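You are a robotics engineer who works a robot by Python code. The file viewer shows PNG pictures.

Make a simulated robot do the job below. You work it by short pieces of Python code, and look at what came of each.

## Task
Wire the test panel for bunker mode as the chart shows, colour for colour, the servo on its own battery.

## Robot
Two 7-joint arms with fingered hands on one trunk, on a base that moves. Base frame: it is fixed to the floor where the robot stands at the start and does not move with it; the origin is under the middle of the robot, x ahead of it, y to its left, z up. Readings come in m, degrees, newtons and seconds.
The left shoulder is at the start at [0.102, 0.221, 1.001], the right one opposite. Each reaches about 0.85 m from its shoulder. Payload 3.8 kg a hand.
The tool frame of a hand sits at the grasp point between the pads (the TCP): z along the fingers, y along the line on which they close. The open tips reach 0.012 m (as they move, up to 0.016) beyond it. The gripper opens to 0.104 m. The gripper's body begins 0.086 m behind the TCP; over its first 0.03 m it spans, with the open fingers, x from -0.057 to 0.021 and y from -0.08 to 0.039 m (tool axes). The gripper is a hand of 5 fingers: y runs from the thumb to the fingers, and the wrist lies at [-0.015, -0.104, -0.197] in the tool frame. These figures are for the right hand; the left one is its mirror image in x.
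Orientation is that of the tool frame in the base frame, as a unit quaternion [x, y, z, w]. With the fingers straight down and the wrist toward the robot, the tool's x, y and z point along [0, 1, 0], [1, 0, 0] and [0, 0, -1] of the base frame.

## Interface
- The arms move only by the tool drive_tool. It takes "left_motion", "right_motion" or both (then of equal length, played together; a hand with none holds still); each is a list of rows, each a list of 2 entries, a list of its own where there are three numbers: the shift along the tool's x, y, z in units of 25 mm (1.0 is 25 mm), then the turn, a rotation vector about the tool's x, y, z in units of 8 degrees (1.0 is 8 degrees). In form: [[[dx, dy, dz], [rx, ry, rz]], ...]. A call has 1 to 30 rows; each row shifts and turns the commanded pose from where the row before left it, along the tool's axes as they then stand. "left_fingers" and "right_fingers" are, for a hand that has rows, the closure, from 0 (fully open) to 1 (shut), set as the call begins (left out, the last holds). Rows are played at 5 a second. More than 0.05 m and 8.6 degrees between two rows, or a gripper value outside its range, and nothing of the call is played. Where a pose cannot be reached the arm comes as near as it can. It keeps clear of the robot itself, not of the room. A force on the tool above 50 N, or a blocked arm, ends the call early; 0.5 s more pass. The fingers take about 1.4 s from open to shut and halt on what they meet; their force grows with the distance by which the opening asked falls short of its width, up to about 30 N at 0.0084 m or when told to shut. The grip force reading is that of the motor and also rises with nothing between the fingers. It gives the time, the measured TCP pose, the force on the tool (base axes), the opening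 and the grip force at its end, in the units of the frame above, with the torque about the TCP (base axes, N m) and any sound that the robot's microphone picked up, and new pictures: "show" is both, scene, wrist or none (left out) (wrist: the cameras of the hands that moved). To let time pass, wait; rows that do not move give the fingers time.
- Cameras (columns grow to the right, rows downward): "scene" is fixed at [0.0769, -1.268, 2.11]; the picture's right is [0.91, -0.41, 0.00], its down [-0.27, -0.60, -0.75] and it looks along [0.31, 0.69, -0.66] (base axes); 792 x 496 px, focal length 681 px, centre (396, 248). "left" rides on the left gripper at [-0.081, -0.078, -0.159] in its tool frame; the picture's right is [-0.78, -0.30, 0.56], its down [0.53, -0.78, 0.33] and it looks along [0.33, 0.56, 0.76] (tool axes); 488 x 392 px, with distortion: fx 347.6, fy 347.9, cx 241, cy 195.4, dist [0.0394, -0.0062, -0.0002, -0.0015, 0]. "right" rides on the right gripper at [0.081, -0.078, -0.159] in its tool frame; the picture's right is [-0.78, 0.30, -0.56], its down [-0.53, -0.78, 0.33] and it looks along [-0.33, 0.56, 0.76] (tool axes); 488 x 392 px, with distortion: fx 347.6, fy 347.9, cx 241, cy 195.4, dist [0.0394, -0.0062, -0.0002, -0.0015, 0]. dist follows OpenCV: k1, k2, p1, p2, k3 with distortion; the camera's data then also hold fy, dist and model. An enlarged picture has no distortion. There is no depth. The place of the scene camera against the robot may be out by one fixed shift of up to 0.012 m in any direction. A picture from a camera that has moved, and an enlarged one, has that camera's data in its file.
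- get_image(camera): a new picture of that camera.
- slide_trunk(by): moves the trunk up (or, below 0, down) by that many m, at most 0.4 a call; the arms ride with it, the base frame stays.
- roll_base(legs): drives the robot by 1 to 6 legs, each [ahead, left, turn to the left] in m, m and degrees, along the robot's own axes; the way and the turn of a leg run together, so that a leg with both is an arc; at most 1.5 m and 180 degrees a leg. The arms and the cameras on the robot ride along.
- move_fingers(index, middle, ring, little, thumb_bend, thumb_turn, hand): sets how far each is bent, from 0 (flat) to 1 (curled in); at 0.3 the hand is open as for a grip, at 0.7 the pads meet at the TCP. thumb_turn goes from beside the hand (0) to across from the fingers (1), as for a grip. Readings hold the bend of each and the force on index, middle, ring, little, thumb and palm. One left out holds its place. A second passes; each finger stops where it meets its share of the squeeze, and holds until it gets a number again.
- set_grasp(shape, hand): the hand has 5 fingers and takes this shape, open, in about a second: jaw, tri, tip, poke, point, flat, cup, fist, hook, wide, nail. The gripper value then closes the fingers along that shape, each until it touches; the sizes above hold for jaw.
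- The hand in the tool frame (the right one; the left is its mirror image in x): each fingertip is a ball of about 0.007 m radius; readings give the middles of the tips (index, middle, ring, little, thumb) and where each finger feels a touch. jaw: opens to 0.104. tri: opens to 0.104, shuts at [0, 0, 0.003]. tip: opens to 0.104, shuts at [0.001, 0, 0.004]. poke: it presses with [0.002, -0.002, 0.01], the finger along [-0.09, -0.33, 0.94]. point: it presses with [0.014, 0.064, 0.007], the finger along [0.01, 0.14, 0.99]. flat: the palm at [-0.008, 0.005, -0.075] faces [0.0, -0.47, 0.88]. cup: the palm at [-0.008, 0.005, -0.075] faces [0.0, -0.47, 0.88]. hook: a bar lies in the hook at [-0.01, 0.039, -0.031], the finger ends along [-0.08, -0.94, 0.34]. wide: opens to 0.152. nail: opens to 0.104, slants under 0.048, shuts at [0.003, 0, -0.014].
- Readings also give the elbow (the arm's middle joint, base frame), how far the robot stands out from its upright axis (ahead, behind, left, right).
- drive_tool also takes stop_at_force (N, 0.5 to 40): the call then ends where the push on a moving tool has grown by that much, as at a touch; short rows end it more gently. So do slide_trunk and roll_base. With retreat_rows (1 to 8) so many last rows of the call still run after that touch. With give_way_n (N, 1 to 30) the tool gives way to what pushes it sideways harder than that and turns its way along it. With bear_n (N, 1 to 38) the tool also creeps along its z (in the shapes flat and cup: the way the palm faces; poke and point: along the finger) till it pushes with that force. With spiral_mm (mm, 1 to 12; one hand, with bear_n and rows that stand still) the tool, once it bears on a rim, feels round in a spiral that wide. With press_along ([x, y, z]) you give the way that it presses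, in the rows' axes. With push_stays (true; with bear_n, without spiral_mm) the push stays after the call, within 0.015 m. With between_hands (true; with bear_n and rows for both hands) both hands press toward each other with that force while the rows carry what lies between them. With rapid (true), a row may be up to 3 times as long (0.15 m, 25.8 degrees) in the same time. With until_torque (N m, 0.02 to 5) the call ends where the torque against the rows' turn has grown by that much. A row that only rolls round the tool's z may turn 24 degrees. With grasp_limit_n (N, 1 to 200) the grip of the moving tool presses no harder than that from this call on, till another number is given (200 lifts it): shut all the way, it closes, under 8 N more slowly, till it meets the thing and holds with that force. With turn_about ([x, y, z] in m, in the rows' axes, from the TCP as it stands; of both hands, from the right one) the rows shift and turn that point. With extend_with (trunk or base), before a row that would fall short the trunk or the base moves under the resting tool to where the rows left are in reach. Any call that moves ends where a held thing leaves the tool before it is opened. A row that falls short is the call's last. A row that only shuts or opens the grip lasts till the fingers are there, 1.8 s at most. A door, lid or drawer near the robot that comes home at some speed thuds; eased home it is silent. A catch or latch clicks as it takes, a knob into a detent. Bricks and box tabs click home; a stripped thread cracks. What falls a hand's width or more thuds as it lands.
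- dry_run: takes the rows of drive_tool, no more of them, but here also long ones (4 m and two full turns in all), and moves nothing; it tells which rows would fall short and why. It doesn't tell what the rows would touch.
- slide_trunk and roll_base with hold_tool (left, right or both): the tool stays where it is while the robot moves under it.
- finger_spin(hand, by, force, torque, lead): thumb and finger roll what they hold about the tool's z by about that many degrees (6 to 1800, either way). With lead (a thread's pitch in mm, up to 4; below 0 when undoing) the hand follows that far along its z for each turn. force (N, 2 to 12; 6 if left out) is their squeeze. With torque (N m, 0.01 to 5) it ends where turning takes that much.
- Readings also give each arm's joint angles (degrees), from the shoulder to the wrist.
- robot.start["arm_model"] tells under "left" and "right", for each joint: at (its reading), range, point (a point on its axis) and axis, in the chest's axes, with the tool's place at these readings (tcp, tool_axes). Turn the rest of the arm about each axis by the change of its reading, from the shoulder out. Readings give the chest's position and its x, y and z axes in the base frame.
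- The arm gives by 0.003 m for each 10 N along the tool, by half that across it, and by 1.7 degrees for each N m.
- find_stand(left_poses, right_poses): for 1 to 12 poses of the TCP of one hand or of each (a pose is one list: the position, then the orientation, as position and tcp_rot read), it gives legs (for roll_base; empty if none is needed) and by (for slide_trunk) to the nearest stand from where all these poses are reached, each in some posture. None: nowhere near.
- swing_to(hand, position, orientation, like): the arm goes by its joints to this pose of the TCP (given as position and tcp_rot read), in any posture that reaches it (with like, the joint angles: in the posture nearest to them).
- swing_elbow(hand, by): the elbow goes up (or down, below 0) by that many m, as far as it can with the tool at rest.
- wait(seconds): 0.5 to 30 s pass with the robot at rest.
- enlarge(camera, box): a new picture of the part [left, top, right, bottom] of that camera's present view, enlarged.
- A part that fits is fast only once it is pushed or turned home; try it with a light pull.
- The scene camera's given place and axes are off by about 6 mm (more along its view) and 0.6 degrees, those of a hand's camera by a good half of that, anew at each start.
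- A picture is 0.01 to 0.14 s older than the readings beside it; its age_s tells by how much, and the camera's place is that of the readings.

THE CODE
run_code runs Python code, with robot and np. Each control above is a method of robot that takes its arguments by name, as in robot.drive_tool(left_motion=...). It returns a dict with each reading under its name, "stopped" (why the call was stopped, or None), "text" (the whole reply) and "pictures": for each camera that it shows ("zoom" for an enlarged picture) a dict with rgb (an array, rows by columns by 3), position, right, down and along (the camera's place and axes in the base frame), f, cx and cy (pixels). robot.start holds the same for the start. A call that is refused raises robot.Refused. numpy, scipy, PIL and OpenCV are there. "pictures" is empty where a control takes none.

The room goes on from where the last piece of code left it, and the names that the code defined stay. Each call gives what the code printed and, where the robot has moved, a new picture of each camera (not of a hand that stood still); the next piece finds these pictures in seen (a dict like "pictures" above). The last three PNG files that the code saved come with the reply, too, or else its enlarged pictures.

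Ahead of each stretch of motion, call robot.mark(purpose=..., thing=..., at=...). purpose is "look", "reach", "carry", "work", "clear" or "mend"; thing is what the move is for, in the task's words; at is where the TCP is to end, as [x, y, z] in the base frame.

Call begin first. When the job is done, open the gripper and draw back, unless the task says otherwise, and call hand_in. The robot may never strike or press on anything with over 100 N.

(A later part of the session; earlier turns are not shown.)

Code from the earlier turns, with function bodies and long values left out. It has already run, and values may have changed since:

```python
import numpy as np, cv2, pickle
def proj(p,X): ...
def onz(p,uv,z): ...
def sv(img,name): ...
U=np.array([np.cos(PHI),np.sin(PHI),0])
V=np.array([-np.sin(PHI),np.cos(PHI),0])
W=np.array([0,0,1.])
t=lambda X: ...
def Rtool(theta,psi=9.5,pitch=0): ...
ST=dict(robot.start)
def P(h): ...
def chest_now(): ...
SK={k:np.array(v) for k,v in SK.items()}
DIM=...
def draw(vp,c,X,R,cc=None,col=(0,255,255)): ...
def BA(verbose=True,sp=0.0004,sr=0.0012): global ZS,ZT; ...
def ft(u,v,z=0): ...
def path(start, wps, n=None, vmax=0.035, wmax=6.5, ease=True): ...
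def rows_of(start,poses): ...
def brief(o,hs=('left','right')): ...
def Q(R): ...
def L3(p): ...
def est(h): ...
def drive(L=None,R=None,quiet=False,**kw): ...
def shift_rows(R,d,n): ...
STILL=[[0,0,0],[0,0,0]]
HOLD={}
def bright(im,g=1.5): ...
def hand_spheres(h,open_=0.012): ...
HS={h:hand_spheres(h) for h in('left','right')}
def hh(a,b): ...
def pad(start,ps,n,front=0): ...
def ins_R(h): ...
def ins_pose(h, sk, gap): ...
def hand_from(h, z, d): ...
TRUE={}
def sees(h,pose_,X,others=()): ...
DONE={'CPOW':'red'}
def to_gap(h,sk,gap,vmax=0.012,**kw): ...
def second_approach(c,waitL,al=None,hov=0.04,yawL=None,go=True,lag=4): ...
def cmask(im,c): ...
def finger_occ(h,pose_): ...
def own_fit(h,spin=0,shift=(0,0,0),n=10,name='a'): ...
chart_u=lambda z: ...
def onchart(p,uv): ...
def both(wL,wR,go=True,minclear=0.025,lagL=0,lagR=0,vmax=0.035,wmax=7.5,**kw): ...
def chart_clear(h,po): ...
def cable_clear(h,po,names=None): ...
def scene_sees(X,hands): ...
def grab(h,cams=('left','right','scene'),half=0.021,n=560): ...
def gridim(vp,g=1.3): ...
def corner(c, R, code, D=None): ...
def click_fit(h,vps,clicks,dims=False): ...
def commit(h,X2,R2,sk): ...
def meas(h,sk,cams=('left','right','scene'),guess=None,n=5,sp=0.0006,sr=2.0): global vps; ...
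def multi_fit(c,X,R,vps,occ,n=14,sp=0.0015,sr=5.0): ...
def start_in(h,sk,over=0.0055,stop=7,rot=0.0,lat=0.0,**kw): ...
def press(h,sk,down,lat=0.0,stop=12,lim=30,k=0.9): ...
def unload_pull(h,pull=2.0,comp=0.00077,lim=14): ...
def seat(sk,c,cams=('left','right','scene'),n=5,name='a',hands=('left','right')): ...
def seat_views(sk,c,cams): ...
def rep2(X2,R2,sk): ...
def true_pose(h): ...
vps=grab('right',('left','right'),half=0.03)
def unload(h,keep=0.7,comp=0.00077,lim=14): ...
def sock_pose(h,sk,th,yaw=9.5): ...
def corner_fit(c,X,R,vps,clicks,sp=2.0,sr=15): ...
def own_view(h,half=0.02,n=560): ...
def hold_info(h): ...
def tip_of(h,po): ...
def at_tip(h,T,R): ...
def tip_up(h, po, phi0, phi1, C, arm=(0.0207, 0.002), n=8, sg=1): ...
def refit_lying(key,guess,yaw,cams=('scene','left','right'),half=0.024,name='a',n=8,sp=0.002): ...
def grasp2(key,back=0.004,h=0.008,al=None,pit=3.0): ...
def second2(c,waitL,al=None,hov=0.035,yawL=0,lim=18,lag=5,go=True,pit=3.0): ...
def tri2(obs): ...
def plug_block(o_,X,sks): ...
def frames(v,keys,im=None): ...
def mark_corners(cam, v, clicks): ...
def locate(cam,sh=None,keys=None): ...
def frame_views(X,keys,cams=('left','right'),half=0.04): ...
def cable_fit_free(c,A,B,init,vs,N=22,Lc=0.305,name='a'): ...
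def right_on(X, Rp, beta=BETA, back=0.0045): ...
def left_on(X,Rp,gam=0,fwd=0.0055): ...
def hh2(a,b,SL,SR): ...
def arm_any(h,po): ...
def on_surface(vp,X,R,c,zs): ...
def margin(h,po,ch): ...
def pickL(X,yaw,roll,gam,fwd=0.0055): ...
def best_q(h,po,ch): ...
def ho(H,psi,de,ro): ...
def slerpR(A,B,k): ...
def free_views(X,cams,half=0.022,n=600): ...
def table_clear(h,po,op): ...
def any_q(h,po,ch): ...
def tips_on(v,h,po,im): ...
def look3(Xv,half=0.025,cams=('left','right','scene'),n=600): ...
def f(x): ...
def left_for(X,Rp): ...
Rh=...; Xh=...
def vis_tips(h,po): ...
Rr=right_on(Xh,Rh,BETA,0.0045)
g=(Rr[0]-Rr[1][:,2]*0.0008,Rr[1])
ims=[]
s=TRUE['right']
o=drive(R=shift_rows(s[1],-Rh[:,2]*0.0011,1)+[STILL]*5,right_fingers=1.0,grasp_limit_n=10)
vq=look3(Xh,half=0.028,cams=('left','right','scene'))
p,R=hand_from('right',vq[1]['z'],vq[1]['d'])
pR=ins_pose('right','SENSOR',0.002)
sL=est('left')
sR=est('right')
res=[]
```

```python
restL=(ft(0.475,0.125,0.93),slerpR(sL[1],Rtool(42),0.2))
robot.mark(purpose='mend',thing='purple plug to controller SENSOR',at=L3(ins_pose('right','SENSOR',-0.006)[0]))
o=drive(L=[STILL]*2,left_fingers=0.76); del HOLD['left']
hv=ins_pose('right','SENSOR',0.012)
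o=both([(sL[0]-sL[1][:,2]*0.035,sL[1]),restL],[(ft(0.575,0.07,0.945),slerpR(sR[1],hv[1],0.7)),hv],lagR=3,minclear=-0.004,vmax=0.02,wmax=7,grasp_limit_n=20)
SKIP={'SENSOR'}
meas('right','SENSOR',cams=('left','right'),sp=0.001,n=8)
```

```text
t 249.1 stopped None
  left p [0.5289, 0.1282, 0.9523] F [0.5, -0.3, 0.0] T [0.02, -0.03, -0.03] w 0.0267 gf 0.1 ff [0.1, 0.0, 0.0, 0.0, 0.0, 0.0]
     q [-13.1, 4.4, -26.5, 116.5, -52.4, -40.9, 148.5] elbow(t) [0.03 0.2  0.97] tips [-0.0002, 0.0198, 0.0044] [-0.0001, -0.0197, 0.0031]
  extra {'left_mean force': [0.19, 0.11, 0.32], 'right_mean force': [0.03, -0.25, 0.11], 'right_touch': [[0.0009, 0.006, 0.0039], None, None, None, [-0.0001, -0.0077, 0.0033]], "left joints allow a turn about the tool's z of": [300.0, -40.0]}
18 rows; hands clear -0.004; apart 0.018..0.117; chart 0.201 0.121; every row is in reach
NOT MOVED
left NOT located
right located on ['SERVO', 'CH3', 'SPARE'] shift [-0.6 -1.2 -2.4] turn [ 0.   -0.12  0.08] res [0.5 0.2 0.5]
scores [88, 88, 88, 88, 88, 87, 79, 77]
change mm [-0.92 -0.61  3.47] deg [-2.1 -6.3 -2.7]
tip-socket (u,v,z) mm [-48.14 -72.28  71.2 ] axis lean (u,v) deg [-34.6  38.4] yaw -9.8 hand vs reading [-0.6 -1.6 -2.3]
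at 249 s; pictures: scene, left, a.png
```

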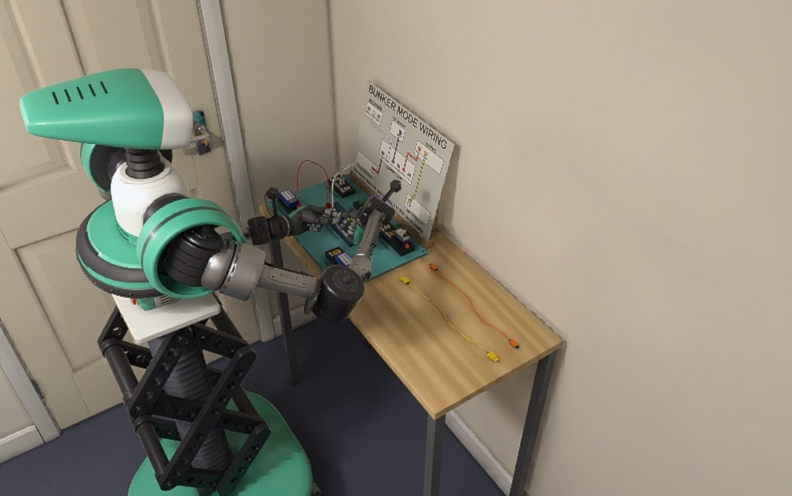

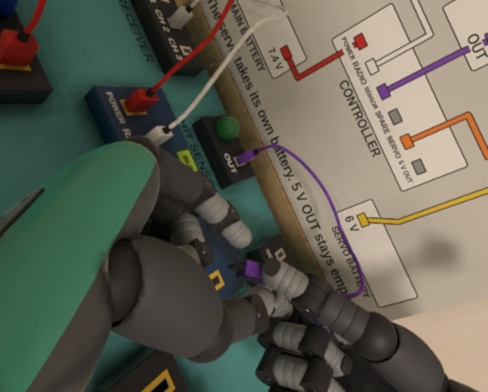

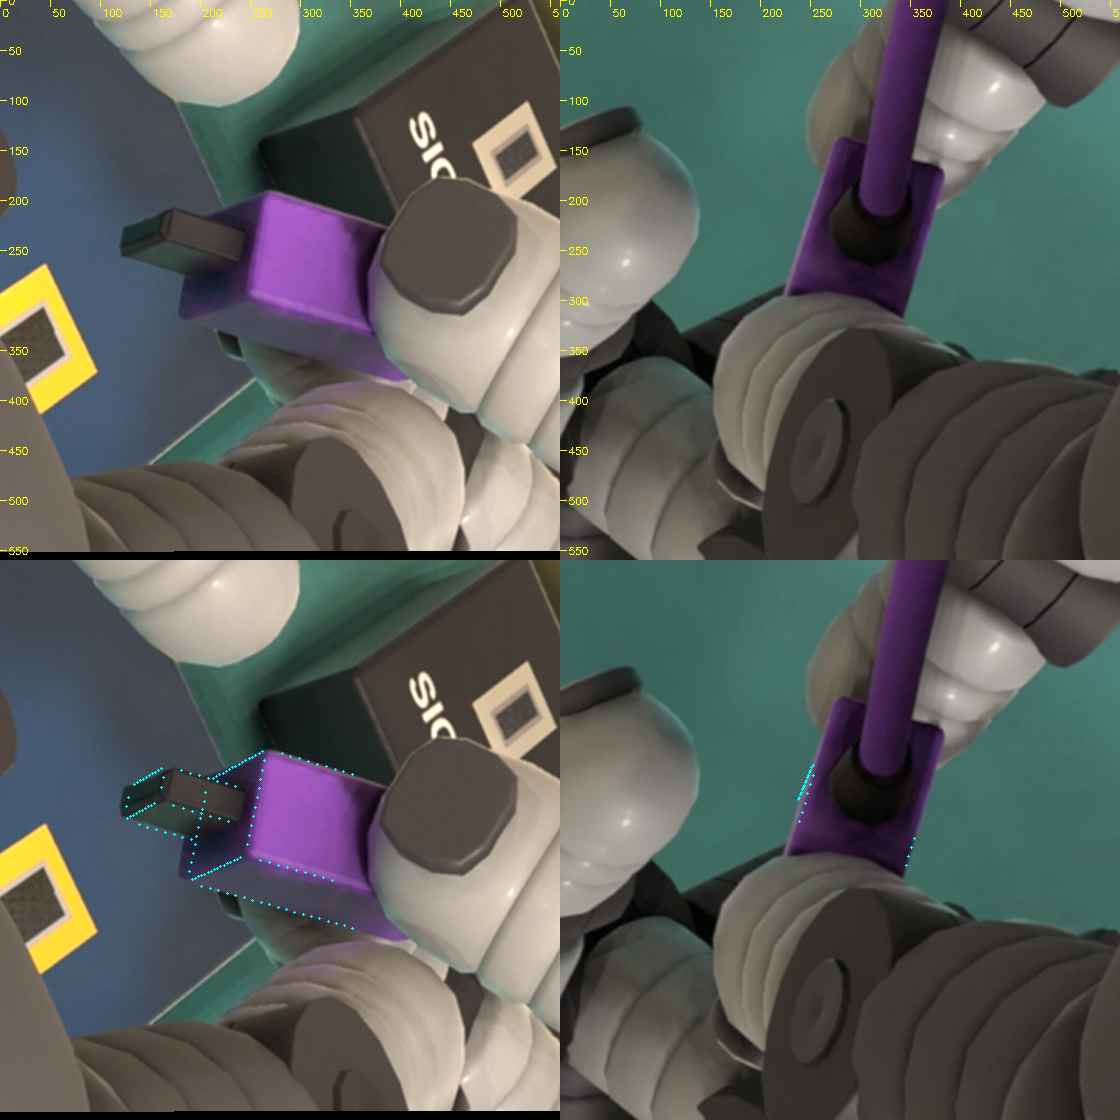

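```python
HOLD['right']=dict(c='purple',p=np.array([0.0005,-0.0025,0.0036])+R.T@Rh[:,0]*0.0045,R=R.T@Rh)
sL=est('left'); sR=est('right'); hv=ins_pose('right','SENSOR',0.012)
wL=[(sL[0]-sL[1][:,2]*0.035,sL[1]),restL]; wR=[(ft(0.575,0.07,0.945),slerpR(sR[1],hv[1],0.7)),hv]
A=path(sL,wL,n=18,vmax=0.02,wmax=7); B=pad(sR,path(sR,wR,n=14,vmax=0.02,wmax=7),18,4); print([round(hh2(a,b,hand_spheres('left',0.027),HS['right'])[0],3) for a,b in zip(A,B)])
A=pad(sL,path(sL,wL,n=12,vmax=0.02,wmax=7),19); B=pad(sR,path(sR,wR,n=15,vmax=0.02,wmax=7),19,4); cl=[round(hh2(a,b,hand_spheres('left',0.027),HS['right'])[0],3) for a,b in zip(A,B)]; print(cl)
d=robot.dry_run(left_motion=rows_of(sL,A),right_motion=rows_of(sR,B))['text'].split('\n')[0]; print(d)
if d.startswith('every') and min(cl[3:])>0.008:
    o=drive(L=rows_of(sL,A),R=rows_of(sR,B),grasp_limit_n=20)
    meas('right','SENSOR',cams=('left','right'),sp=0.001,n=8)
```

```text
[np.float64(-0.0), np.float64(0.001), np.float64(0.004), np.float64(0.01), np.float64(0.017), np.float64(0.024), np.float64(0.03), np.float64(0.036), np.float64(0.04), np.float64(0.044), np.float64(0.049), np.float64(0.053), np.float64(0.058), np.float64(0.061), np.float64(0.065), np.float64(0.069), np.float64(0.07), np.float64(0.069)]
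[np.float64(0.0), np.float64(0.004), np.float64(0.013), np.float64(0.024), np.float64(0.034), np.float64(0.043), np.float64(0.053), np.float64(0.062), np.float64(0.072), np.float64(0.081), np.float64(0.087), np.float64(0.086), np.float64(0.083), np.float64(0.081), np.float64(0.075), np.float64(0.072), np.float64(0.072), np.float64(0.071), np.float64(0.069)]
every row is in reach
t 253.4 stopped None
  left p [0.4455, 0.2009, 0.9298] F [-0.9, 0.6, -0.3] T [-0.01, 0.0, -0.03] w 0.0267 gf 0.0 ff [0.1, 0.0, 0.1, 0.0, 0.0, 0.0]
     q [-29.2, 30.8, -15.0, 128.6, -38.1, -29.0, 147.5] elbow(t) [-0.02  0.33  1.02] tips [-0.0002, 0.0198, 0.0044] [-0.0001, -0.0197, 0.0031]
  right p [0.5624, 0.208, 0.9133] F [1.8, -0.6, -0.3] T [-0.01, 0.01, -0.03] w 0.0086 gf 20.2 ff [18.5, 0.0, 0.0, 0.0, 18.5, 0.1]
     q [70.3, 13.2, -91.7, 82.6, 31.7, -49.5, 98.1] elbow(t) [ 0.35 -0.29  1.14] tips [0.0012, 0.0101, 0.0042] [0.0011, -0.0105, 0.0025]
  extra {'right_touch': [[0.0013, 0.0069, 0.0042], None, None, None, [0.0011, -0.0071, 0.0035]], "left joints allow a turn about the tool's z of": [20.0, -140.0], "right joints allow a turn about the tool's z of": [90.0, -110.0]}
left located on ['SPOW', 'SERVO', 'CH1', 'CH3', 'SPARE', '5V'] shift [-0.9  1.7 -0.9] turn [-0.08  0.01 -0.09] res [0.2 0.6 0.9 0.9 0.7 0.8]
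right located on ['CH1', 'CH3'] shift [ 1.1 -0.6 -0.8] turn [ 0.01 -0.07 -0.01] res [0.4 0.3]
scores [125, 125, 123, 122, 122, 115, 113, 113]
change mm [ 0.73 -0.39 -0.52] deg [-0.1  0.7 -2.7]
tip-socket (u,v,z) mm [-0.56 -0.11 11.28] axis lean (u,v) deg [-0.2  0.2] yaw -2.9 hand vs reading [ 0.6 -0.8 -0.8]
at 253 s; pictures: scene, right, left, a.png
```

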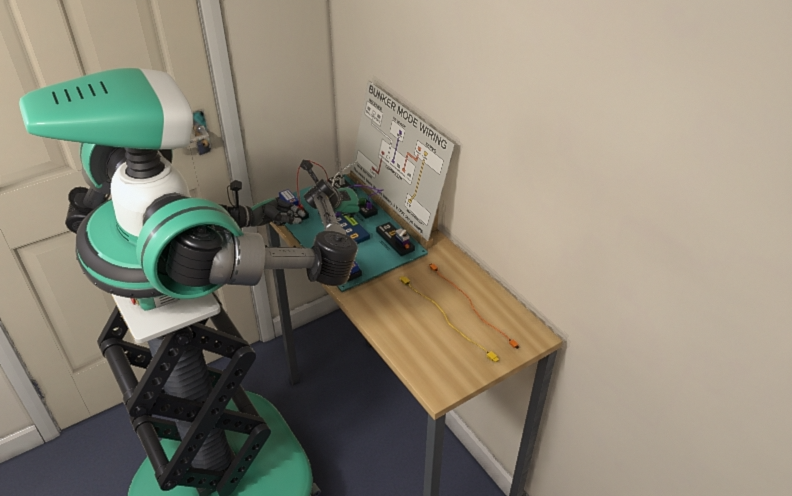

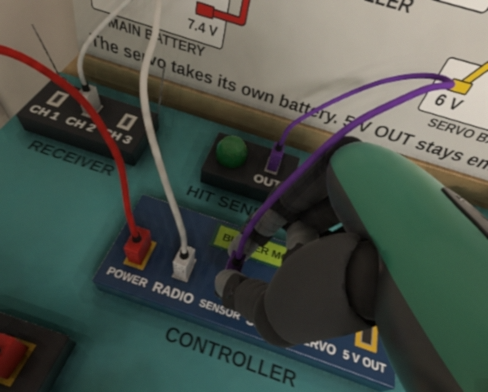

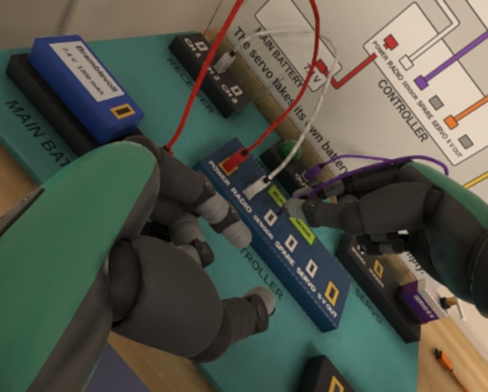

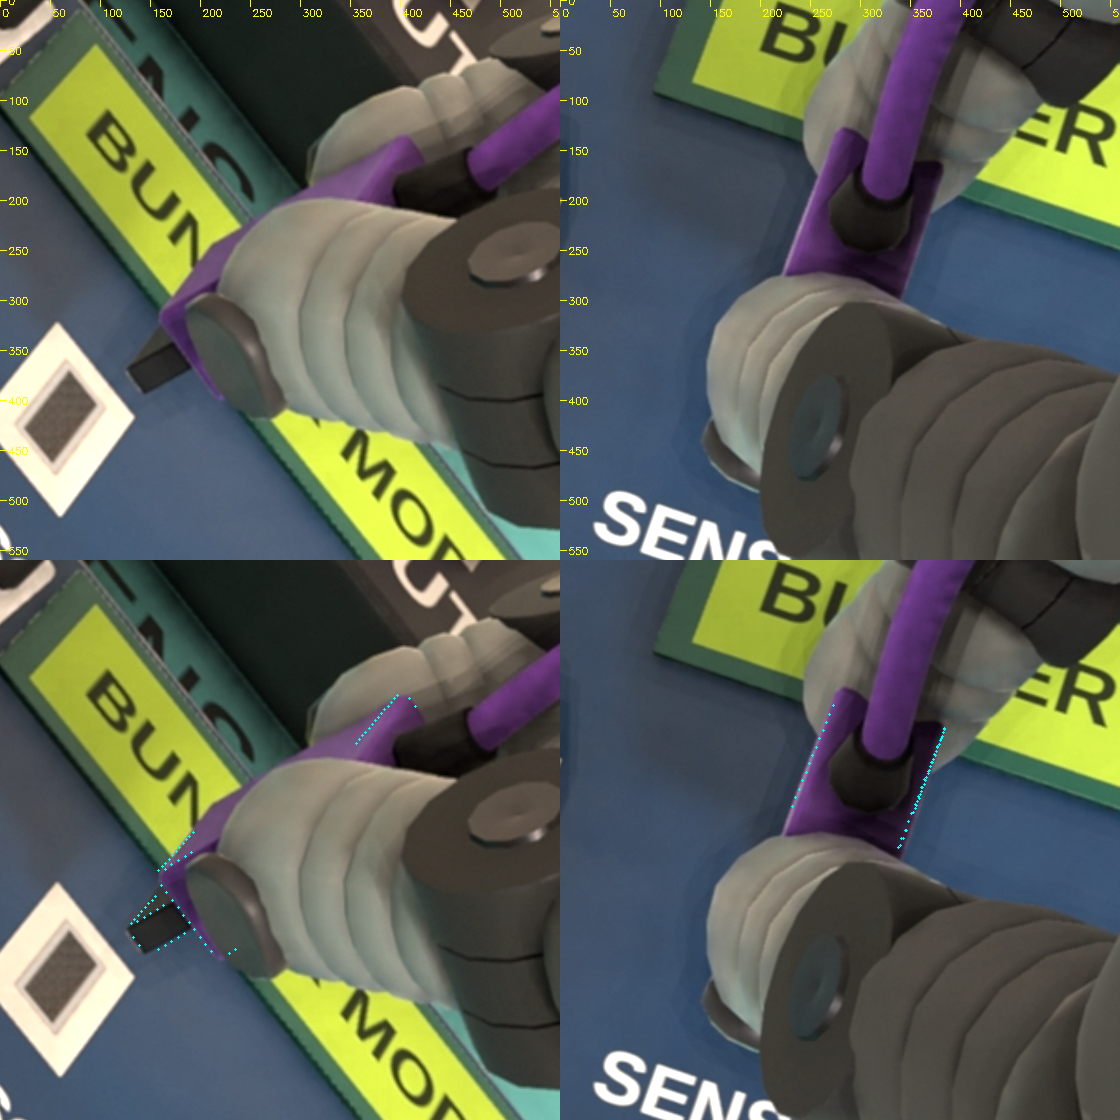

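```python
cl=[{'N-+':(127,371),'N--':(143,394),'B-+':(160,317),'B--':(221,401),'T++':(406,137)},{'T++':(284,127),'T+-':(384,163)}]
Xc,Rc,D=click_fit('right',vps,cl); commit('right',Xc,Rc,'SENSOR')
o=to_gap('right','SENSOR',0.0018)
meas('right','SENSOR',cams=('left','right'))
```

```text
click rms mm 0.19 
tip-socket (u,v,z) mm [-2.31  0.61 12.3 ] axis lean (u,v) deg [-1.6  2.7] yaw 0.2 hand vs reading [ 0.6 -0.8 -0.8]
t 254.3 stopped None
  right p [0.5641, 0.2076, 0.9001] F [-0.3, 0.0, -0.5] T [0.02, 0.06, -0.01] w 0.0086 gf 20.1 ff [18.3, 0.0, 0.1, 0.0, 18.8, 0.0]
     q [70.9, 11.4, -93.9, 80.9, 29.8, -50.6, 99.0] elbow(t) [ 0.35 -0.28  1.14] tips [0.0012, 0.0101, 0.0042] [-0.0005, -0.0111, 0.0025]
  extra {'right_touch': [[0.001, 0.0062, 0.0027], None, None, None, [-0.0006, -0.008, 0.0028]], "right joints allow a turn about the tool's z of": [80.0, -110.0]}
left located on ['SPOW', 'SERVO', 'CH1', 'CH3', 'SPARE', '5V'] shift [-0.8  1.7 -1. ] turn [-0.08  0.01 -0.09] res [0.3 0.6 0.9 1.  0.7 0.9]
right located on ['CH1'] shift [-0.5  0.6 -0. ] turn [0.   0.03 0.01] res [0.1]
scores [163, 160, 158, 148, 147]
change mm [-0.96  0.31 -0.1 ] deg [3.1 5.2 0.4]
tip-socket (u,v,z) mm [-2.24  0.56  1.34] axis lean (u,v) deg [-5.4  2.8] yaw 0.7 hand vs reading [-0.5  0.5  0.5]
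at 254 s; pictures: scene, right, a.png
```

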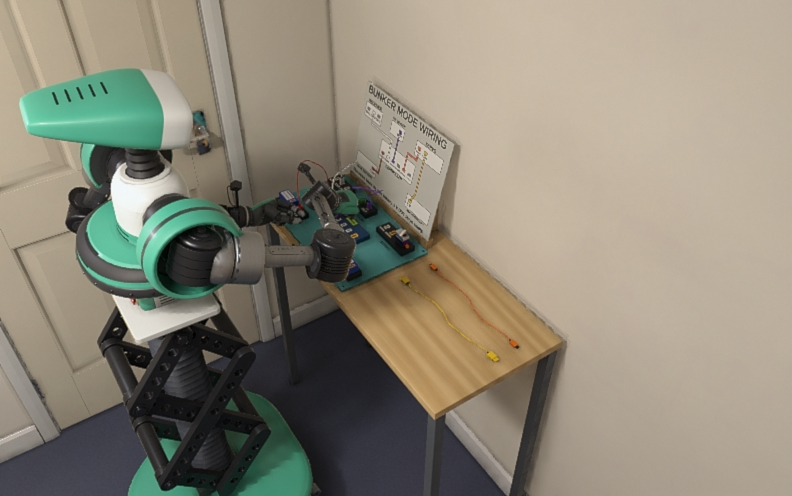

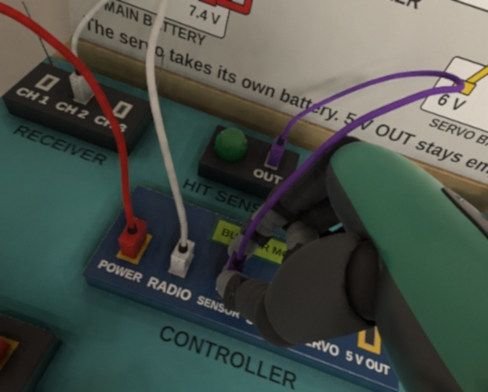

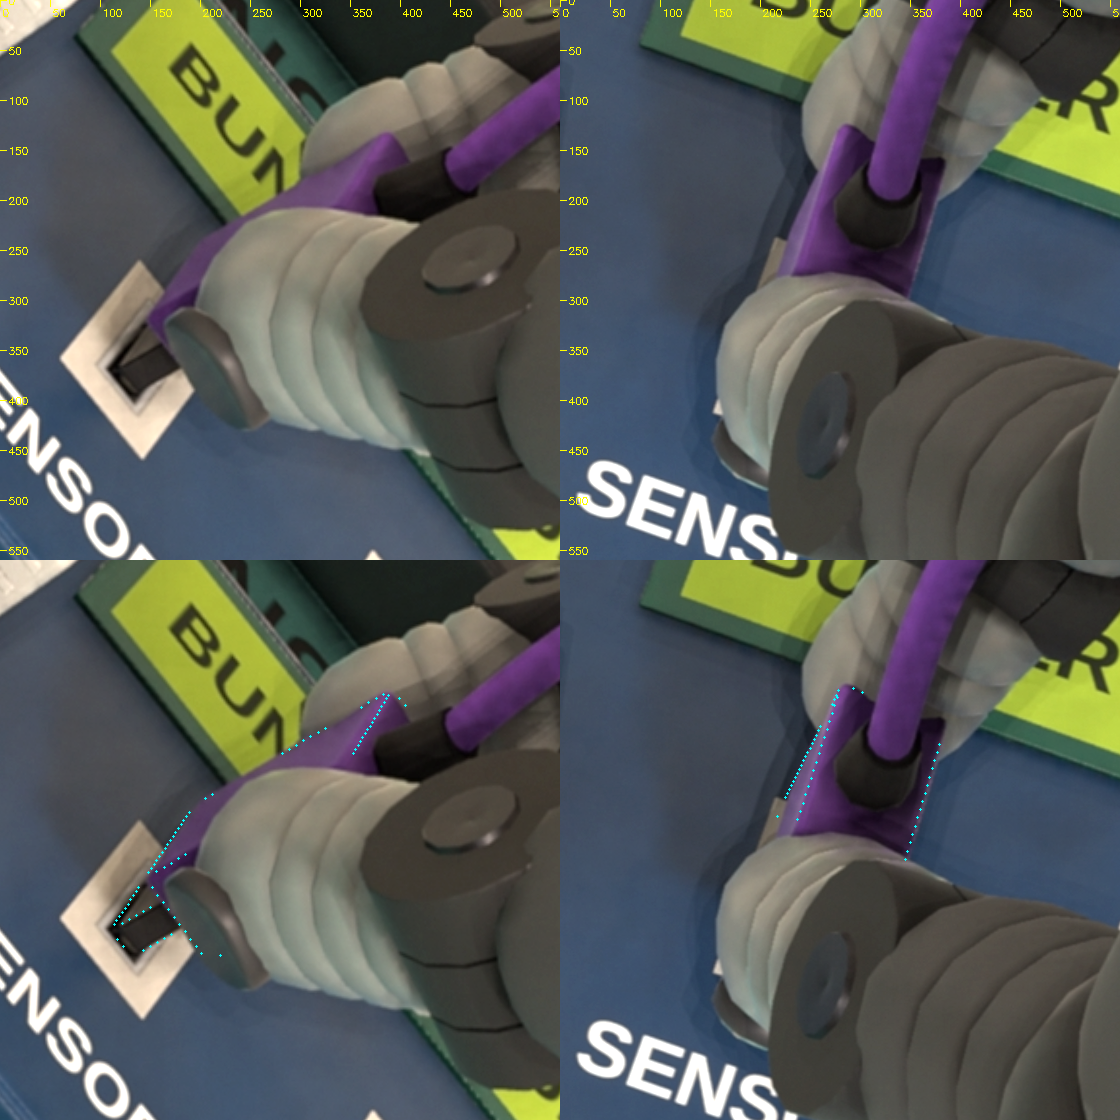

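```python
vv=frame_views(SK['SENSOR']+V*0.025+W*0.005,['SENSOR','RADIO','CPOW','SPARE'],half=0.042)
```

```text
left located on ['SPOW', 'SERVO', 'CH1', 'CH3', 'SPARE', '5V'] shift [-0.8  1.7 -1. ] turn [-0.07  0.01 -0.09] res [0.3 0.6 0.9 1.  0.6 0.9]
right located on ['CH1'] shift [-0.5  0.6 -0. ] turn [0.   0.03 0.01] res [0.1]
at 254 s; pictures: a.png
```

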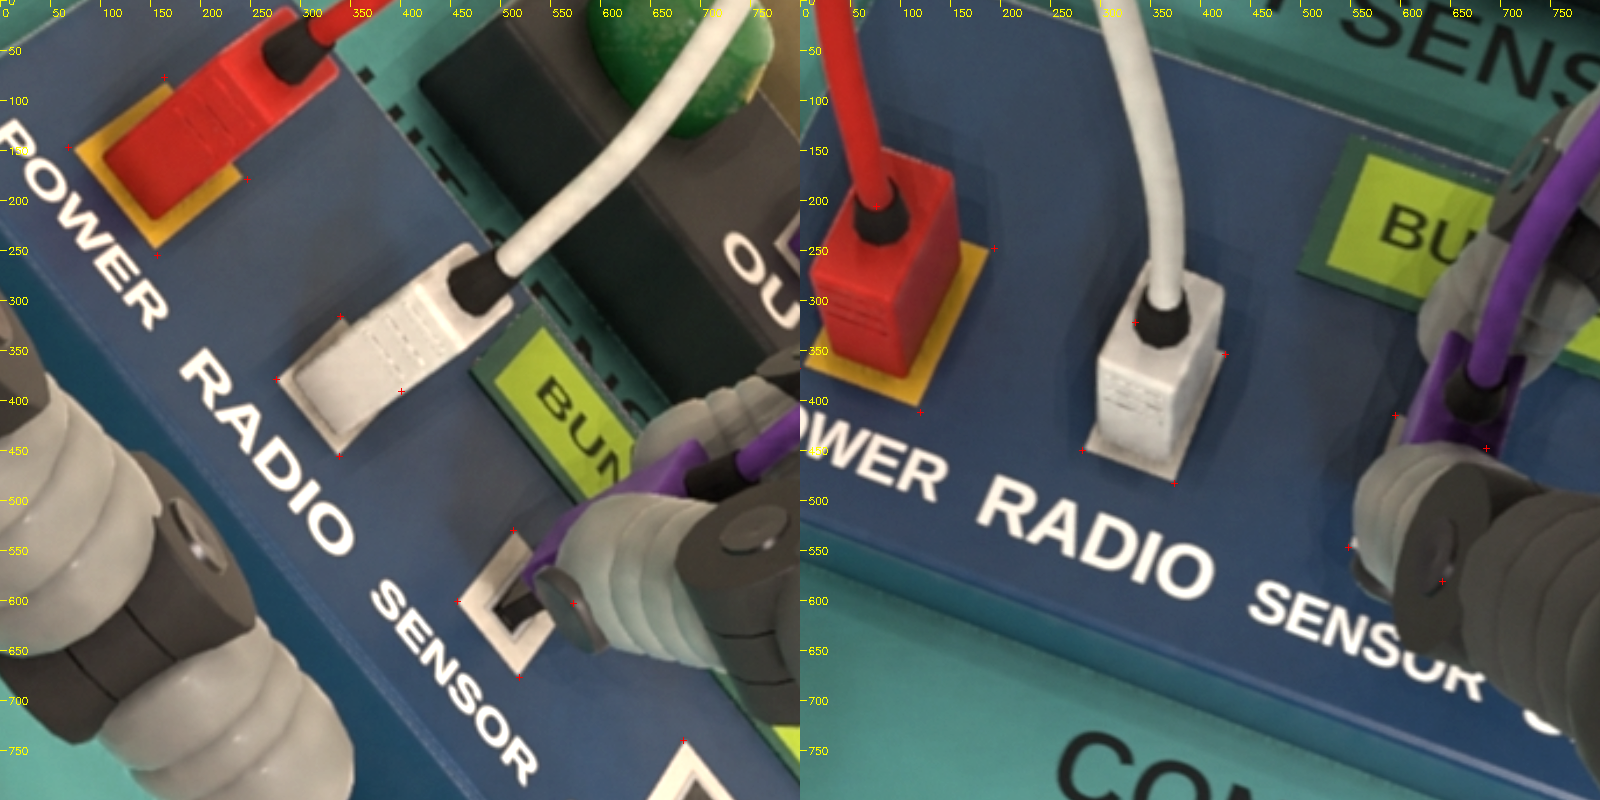

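```python
X=SK['SENSOR']+W*0.012
vq=look3(X,half=0.018,cams=('left','right'),n=800); sv(np.hstack([gridim(v,1.6) for v in vq]),'a')
print(t(TRUE['right'][0]),t(P('right')))
```

```text
left located on ['SPOW', 'SERVO', 'CH1', 'CH3', 'SPARE', '5V'] shift [-0.8  1.7 -1. ] turn [-0.08  0.01 -0.09] res [0.3 0.5 0.9 1.  0.6 0.8]
right located on ['CH1'] shift [-0.5  0.6 -0. ] turn [0.   0.03 0.01] res [0.1]
[0.5904 0.1116 0.9017] [0.5906 0.1116 0.9001]
at 254 s; pictures: a.png
```

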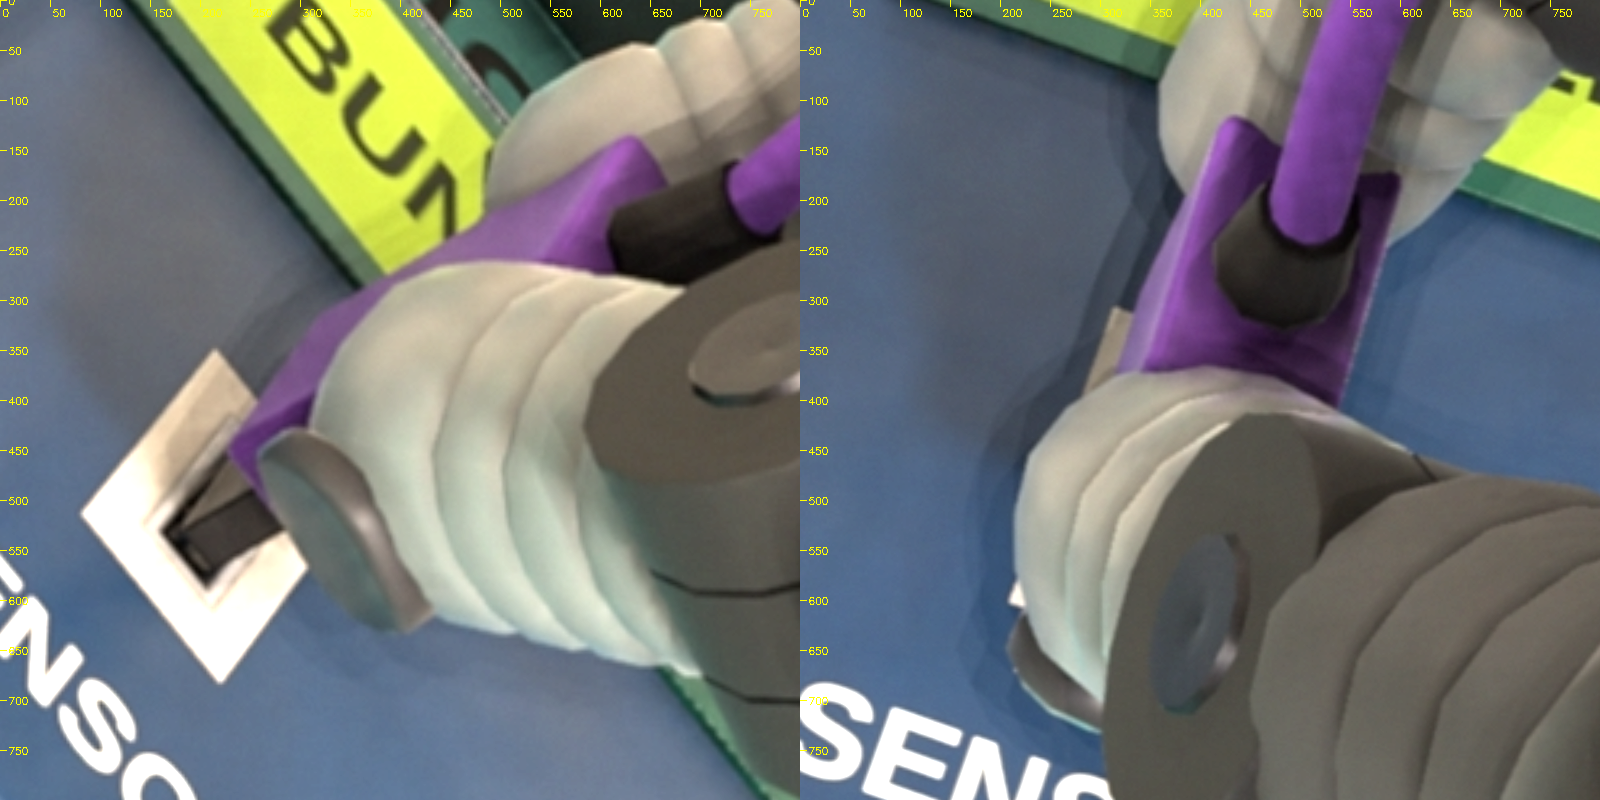

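```python
cl=[{'N-+':(176,526),'N--':(205,574),'B-+':(226,448),'B++':(315,320),'T++':(636,132)},{'T++':(430,112),'T+-':(605,175),'B++':(340,300)}]
for dims in (False,True):
    Xc,Rc,D=click_fit('right',vq,cl,dims=dims); tip=Xc+Rc[:,0]*(D['L']/2+D['tl']); print((t(tip-SK['SENSOR'])*1e3).round(2),np.degrees(t(Rc[:,0])[:2]).round(1),np.degrees(Rc[:,1]@V).round(1))
print('T++',t(tri2([(vq[0],(636,132)),(vq[1],(430,112))])-SK['SENSOR'])*1e3,'B++',t(tri2([(vq[0],(315,320)),(vq[1],(340,300))])-SK['SENSOR'])*1e3)
ims=[]
for v in vq:
    im=bright(v['rgb'],1.6)
    for k in 'TBN':
        for su in '+-':
            for s_ in '+-': cv2.drawMarker(im,tuple(int(x) for x in proj(v,Xc+Rc@corner('purple',Rc,k+su+s_,D))[0]),(0,255,255),0,9)
    ims.append(im)
sv(np.hstack(ims),'a')
```

```text
click rms mm 0.08 
[-0.54  0.17  0.66] [-2.6  2.3] 0.8
click rms mm 0.06 {'L': np.float64(19.6), 'w': np.float64(13.0), 't': np.float64(8.2), 'tl': np.float64(6.2), 'tw': np.float64(7.9), 'tt': np.float64(2.6)}
[-0.7   0.23  0.78] [-3.1  2.4] 0.7
T++ [ 6.9784  3.2198 26.2707] B++ [5.8965 3.9822 7.0325]
at 254 s; pictures: a.png
```

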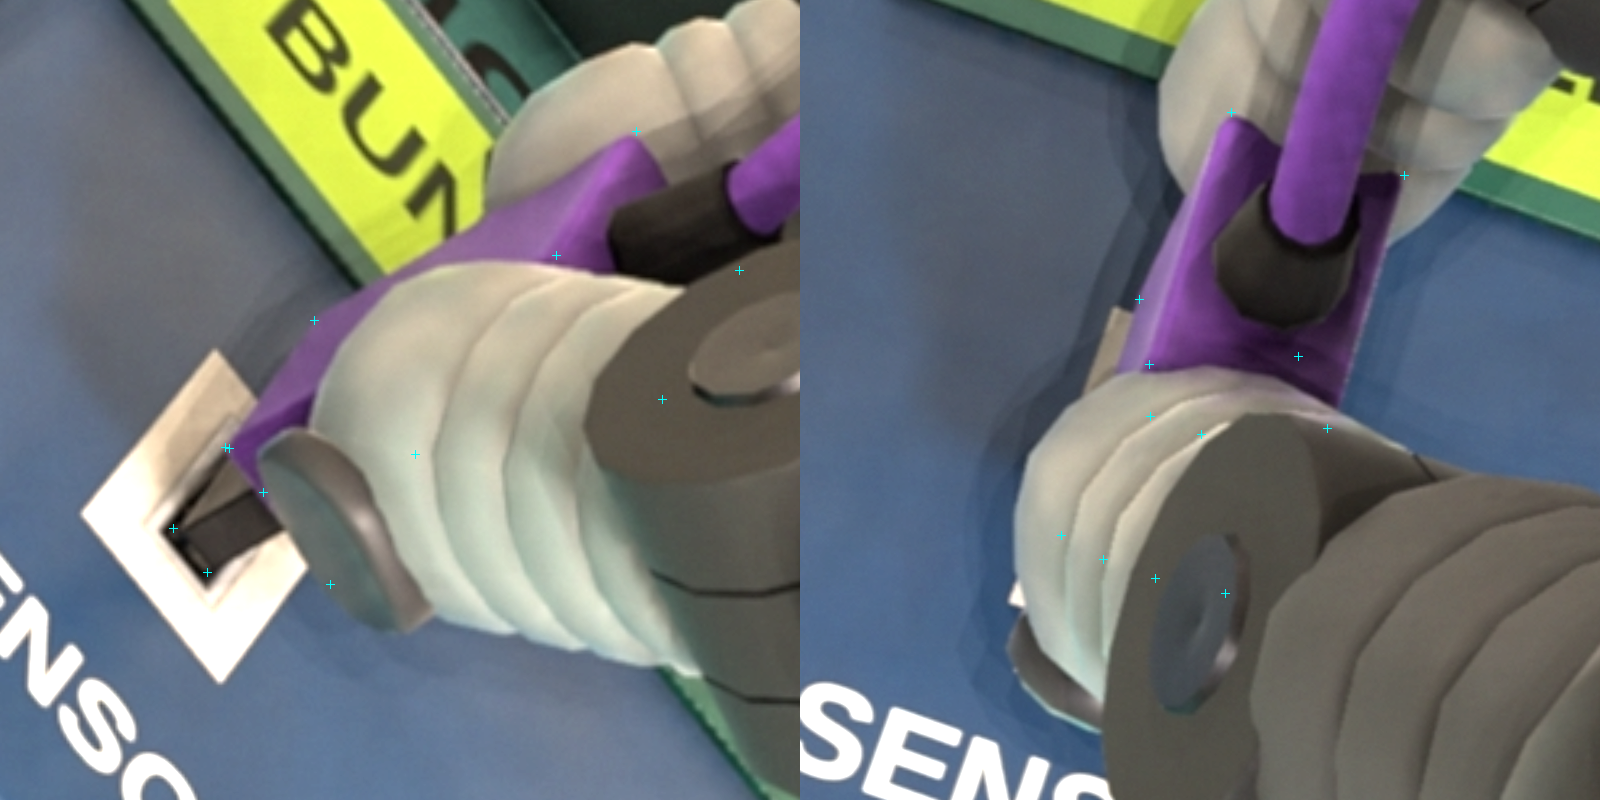

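```python
commit('right',Xc,Rc,'SENSOR')
robot.mark(purpose='work',thing='purple plug into controller SENSOR',at=L3(ins_pose('right','SENSOR',-0.006)[0]))
o=start_in('right','SENSOR',over=0.005,lat=-0.02); print(t(np.array(o['right_ft_force'])))
vq=look3(SK['SENSOR']+W*0.011,half=0.018,cams=('left','right'),n=700); TRUE['right']=hand_from('right',vq[1]['z'],vq[1]['d']); sv(np.hstack([gridim(v,1.6) for v in vq]),'a')
```

```text
tip-socket (u,v,z) mm [-0.7   0.24  0.62] axis lean (u,v) deg [-3.1  2.4] yaw 0.7 hand vs reading [-0.5  0.5  0.5]
t 256.8 stopped stopped in row 8 (right hand): the force on the tool changed by as much as was asked; the commanded pose now lies on the row's line, as far along as the tool got
  right p [0.5644, 0.2072, 0.9006] F [-1.4, 0.8, 2.3] T [0.06, 0.04, 0.02] w 0.0086 gf 20.2 ff [18.7, 0.0, 0.0, 0.1, 19.7, 0.0]
     q [70.7, 11.4, -93.7, 80.7, 29.9, -50.4, 98.7] elbow(t) [ 0.35 -0.28  1.14] tips [0.0012, 0.0101, 0.0042] [0.0002, -0.0119, 0.0021]
  extra {'right_touch': [[0.0006, 0.0057, 0.0038], None, None, None, [0.0002, -0.0059, 0.0022]], "right joints allow a turn about the tool's z of": [80.0, -110.0], 'stopped in row 8 (right hand)': "the force on the tool changed by as much as was asked; the commanded pose now lies on the row's line, as far along as the tool got"}
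[-1.2488  1.0201  2.3   ]
left located on ['SPOW', 'SERVO', 'CH1', 'CH3', 'SPARE', '5V'] shift [-0.8  1.7 -1.1] turn [-0.07  0.01 -0.09] res [0.3 0.6 0.8 0.9 0.6 0.8]
right located on ['CH1'] shift [-0.3 -0.2 -0.4] turn [ 0.02 -0.01  0.01] res [0.]
at 257 s; pictures: scene, a.png
```

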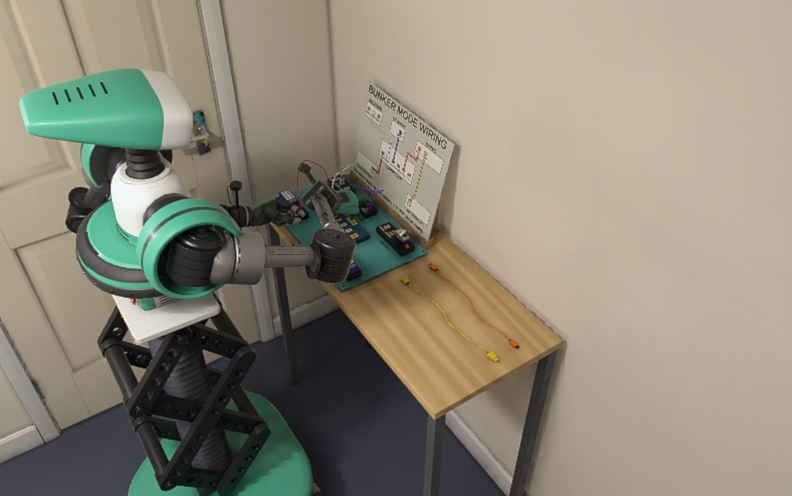

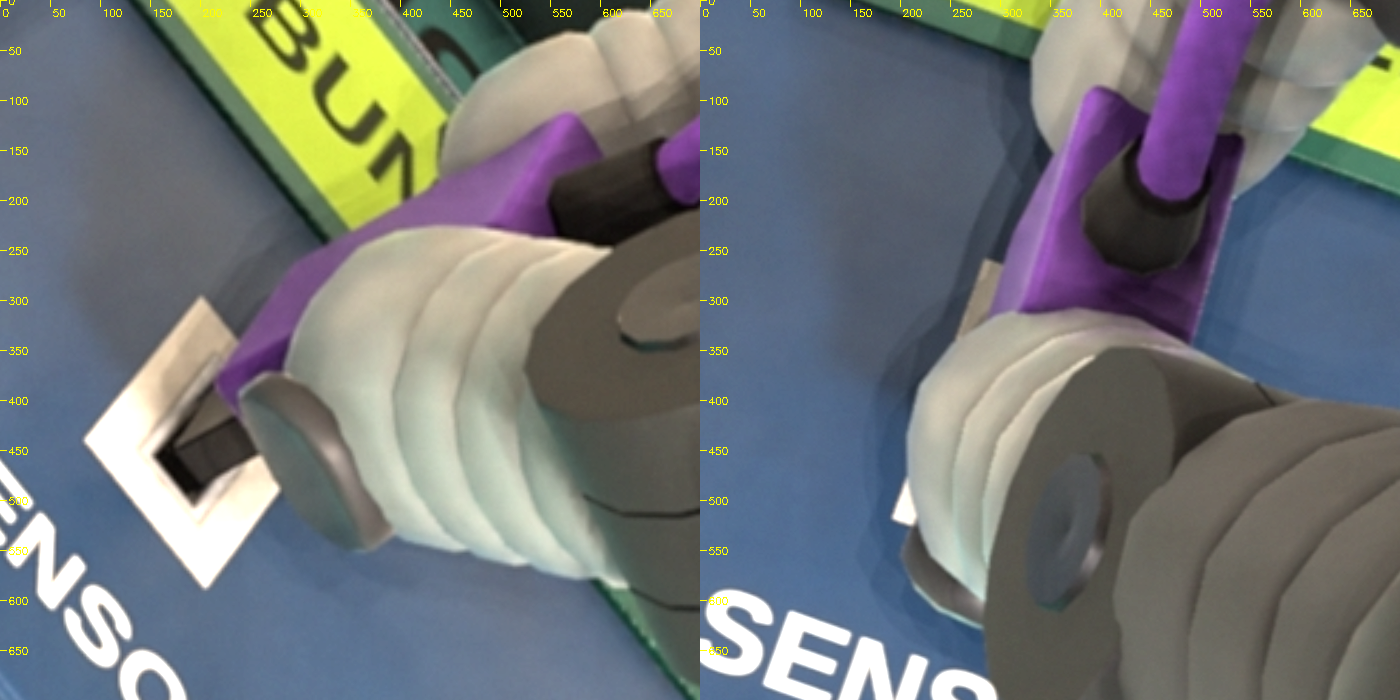

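```python
cl=[{'N-+':(170,446),'N--':(199,485),'B-+':(214,383),'B++':(292,265),'T++':(572,109)},{'T++':(398,84),'T+-':(547,139),'B++':(314,250)}]
Xc,Rc,D=click_fit('right',vq,cl); commit('right',Xc,Rc,'SENSOR')
print('slot near corners',[(t(onz(vq[0],uv,ZS)-SK['SENSOR'])*1e3).round(2) for uv in ((154,455),(194,506))],'tongue near corners on plane',[(t(onz(vq[0],uv,ZS)-SK['SENSOR'])*1e3).round(2) for uv in ((170,446),(199,485))])
```

```text
click rms mm 0.23 
tip-socket (u,v,z) mm [0.81 0.04 0.07] axis lean (u,v) deg [-1.5  3.3] yaw 1.3 hand vs reading [-0.1 -0.2 -0.1]
slot near corners [array([-4.05,  1.63,  0.  ]), array([-4.16, -1.78,  0.  ])] tongue near corners on plane [array([-2.48,  1.25,  0.  ]), array([-2.67, -1.3 ,  0.  ])]
at 257 s; pictures: none, as the robot has not moved
```

```python
commit('right',Xc+U*0.0003,Rc,'SENSOR')
s=TRUE['right']; Rn=slerpR(s[1],ins_R('right'),0.7); g0=at_tip('right',SK['SENSOR'],Rn)
ps=[(s[0]+W*0.0016-U*0.0002,s[1]),(g0[0]+W*0.002-U*0.0002,Rn),(g0[0]+W*0.002-U*0.0002,Rn)]+[(g0[0]+W*(0.002-0.0011*k)-U*0.0002,Rn) for k in range(1,6)]
o=drive(R=rows_of(s,ps),stop_at_force=6); print(t(np.array(o['right_ft_force'])))
vq=look3(SK['SENSOR']+W*0.011,half=0.018,cams=('left','right'),n=700); TRUE['right']=hand_from('right',vq[1]['z'],vq[1]['d']); sv(np.hstack([gridim(v,1.6) for v in vq]),'a')
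```

```text
tip-socket (u,v,z) mm [1.11 0.04 0.07] axis lean (u,v) deg [-1.5  3.3] yaw 1.3 hand vs reading [-0.1 -0.2 -0.1]
t 259.3 stopped stopped in row 8 (right hand): the force on the tool changed by as much as was asked; the commanded pose now lies on the row's line, as far along as the tool got
  right p [0.5645, 0.2093, 0.9004] F [-0.7, -0.7, 2.2] T [0.0, 0.0, 0.02] w 0.0077 gf 20.3 ff [19.0, 0.0, 0.0, 0.0, 19.6, 0.0]
     q [70.9, 9.9, -93.9, 80.3, 28.4, -53.7, 99.3] elbow(t) [ 0.36 -0.27  1.14] tips [0.0012, 0.0101, 0.0042] [0.0002, -0.0107, 0.003]
  extra {'right_touch': [[0.0016, 0.0068, 0.0034], None, None, None, [0.0009, -0.0073, 0.0029]], "right joints allow a turn about the tool's z of": [80.0, -110.0], 'stopped in row 8 (right hand)': "the force on the tool changed by as much as was asked; the commanded pose now lies on the row's line, as far along as the tool got"}
[-0.8059 -0.5749  2.2   ]
left located on ['SPOW', 'SERVO', 'CH1', 'CH3', 'SPARE', '5V'] shift [-0.8  1.7 -1. ] turn [-0.07  0.01 -0.09] res [0.3 0.5 0.8 0.9 0.6 0.7]
right located on ['CH1'] shift [0.  0.3 0.3] turn [-0.01  0.01 -0.  ] res [0.]
at 259 s; pictures: scene, a.png
```

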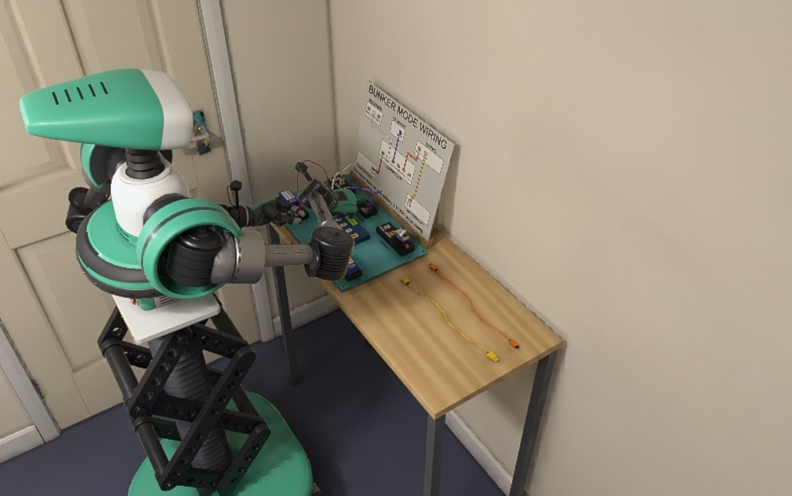

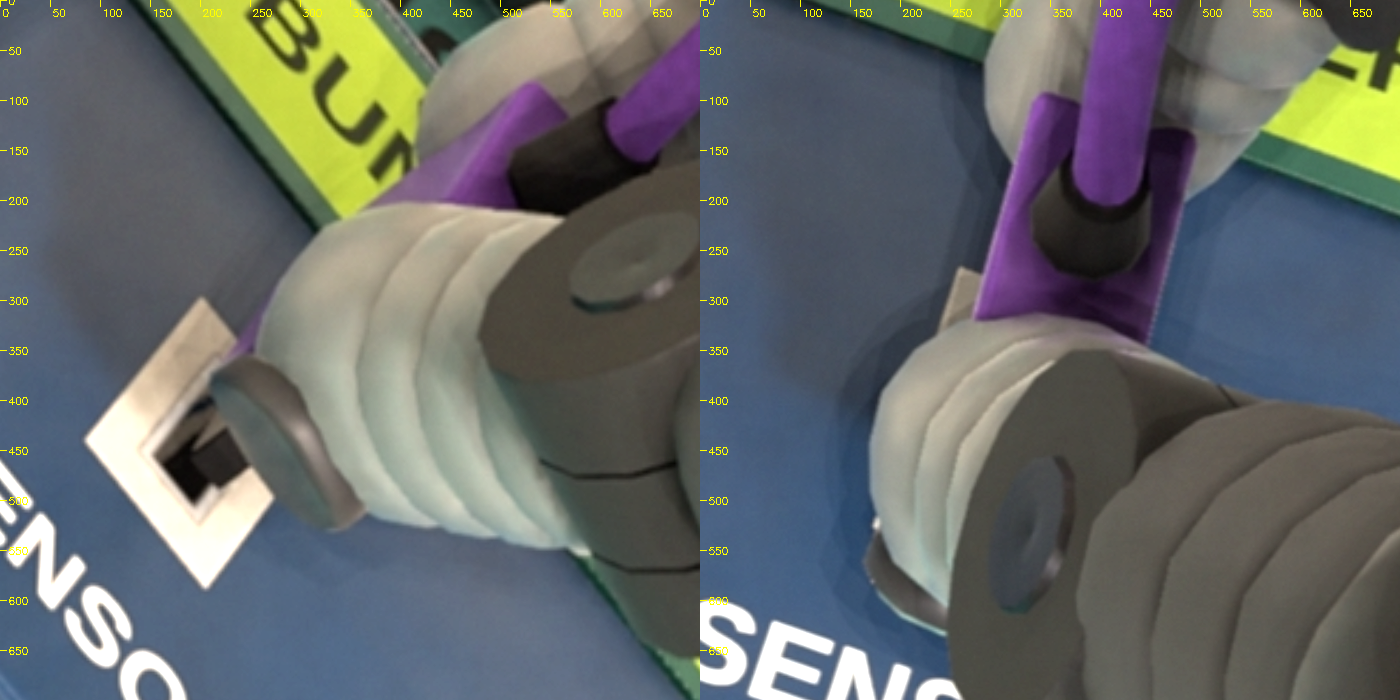

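```python
import inspect
brief(ST)
print(HOLD, DIM, SKIP, DONE)
```

```text
t 259.3 stopped stopped in row 8 (right hand): the force on the tool changed by as much as was asked; the commanded pose now lies on the row's line, as far along as the tool got
  left p [0.4453, 0.2008, 0.9299] F [0.6, 0.4, 0.3] T [-0.01, 0.0, 0.0] w 0.0267 gf 0.0 ff [0.0, 0.1, 0.0, 0.0, 0.1, 0.0]
     q [-29.2, 30.9, -15.0, 128.8, -38.0, -29.1, 147.4] elbow(t) [-0.02  0.33  1.02] tips [-0.0002, 0.0198, 0.0044] [-0.0001, -0.0197, 0.0031]
  right p [0.5645, 0.2093, 0.9004] F [-0.7, -0.7, 2.2] T [0.0, 0.0, 0.02] w 0.0077 gf 20.3 ff [19.0, 0.0, 0.0, 0.0, 19.6, 0.0]
     q [70.9, 9.9, -93.9, 80.3, 28.4, -53.7, 99.3] elbow(t) [ 0.36 -0.27  1.14] tips [0.0012, 0.0101, 0.0042] [0.0002, -0.0107, 0.003]
  extra {"left joints allow a turn about the tool's z of": [20.0, -140.0], 'left_touch': [[-0.0002, 0.0033, 0.0037], None, None, None, [0.0039, -0.0042, 0.0032]], 'stopped in row 6 (left hand)': "the force on the tool changed by as much as was asked; the commanded pose now lies on the row's line, as far along as the tool got", 'left_mean force': [0.19, 0.11, 0.32], 'right_mean force': [0.03, -0.25, 0.11], "right joints allow a turn about the tool's z of": [80.0, -110.0], 'right_touch': [[0.0016, 0.0068, 0.0034], None, None, None, [0.0009, -0.0073, 0.0029]], 'stopped in row 7 (left hand)': "the force on the tool changed by as much as was asked; the commanded pose now lies on the row's line, as far along as the tool got", 'heard': 'snap', 'stopped in row 11 (left hand)': "the force on the tool changed by as much as was asked; the commanded pose now lies on the row's line, as far along as the tool got", 'stopped in row 8 (right hand)': "the force on the tool changed by as much as was asked; the commanded pose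 now lies on the row's line, as far along as the tool got", 'stopped in row 11 (right hand)': "the force on the tool changed by as much as was asked; the commanded pose now lies on the row's line, as far along as the tool got", 'stopped in row 10 (left hand)': 'the held thing left the tool; the commanded pose is now the measured one', 'stopped in row 12 (left hand)': "the force on the tool changed by as much as was asked; the commanded pose now lies on the row's line, as far along as the tool got", 'stopped in row 3 (right hand)': 'the held thing left the tool; the commanded pose is now the measured one'}
{'right': {'c': 'purple', 'p': array([-0.0019, -0.0029,  0.008 ]), 'R': array([[-0.3688, -0.    , -0.9295],
       [-0.0604,  0.9979,  0.0239],
       [ 0.9276,  0.0649, -0.368 ]])}} {'big': {'L': 0.02, 'w': 0.016, 't': 0.009, 'tl': 0.008, 'tw': 0.012, 'tt': 0.0052}, 'small': {'L': np.float64(0.019871074518363455), 'w': np.float64(0.012882172853077618), 't': np.float64(0.008333237343139467), 'tl': np.float64(0.006301516426623044), 'tw': np.float64(0.008009621921474811), 'tt': np.float64(0.0026577011857427182)}} {'SENSOR'} {'CPOW': 'red', '74': 'red', 'CH2': 'white', 'RADIO': 'white', 'OUT': 'purple'}
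at 259 s; pictures: none, as the robot has not moved
```

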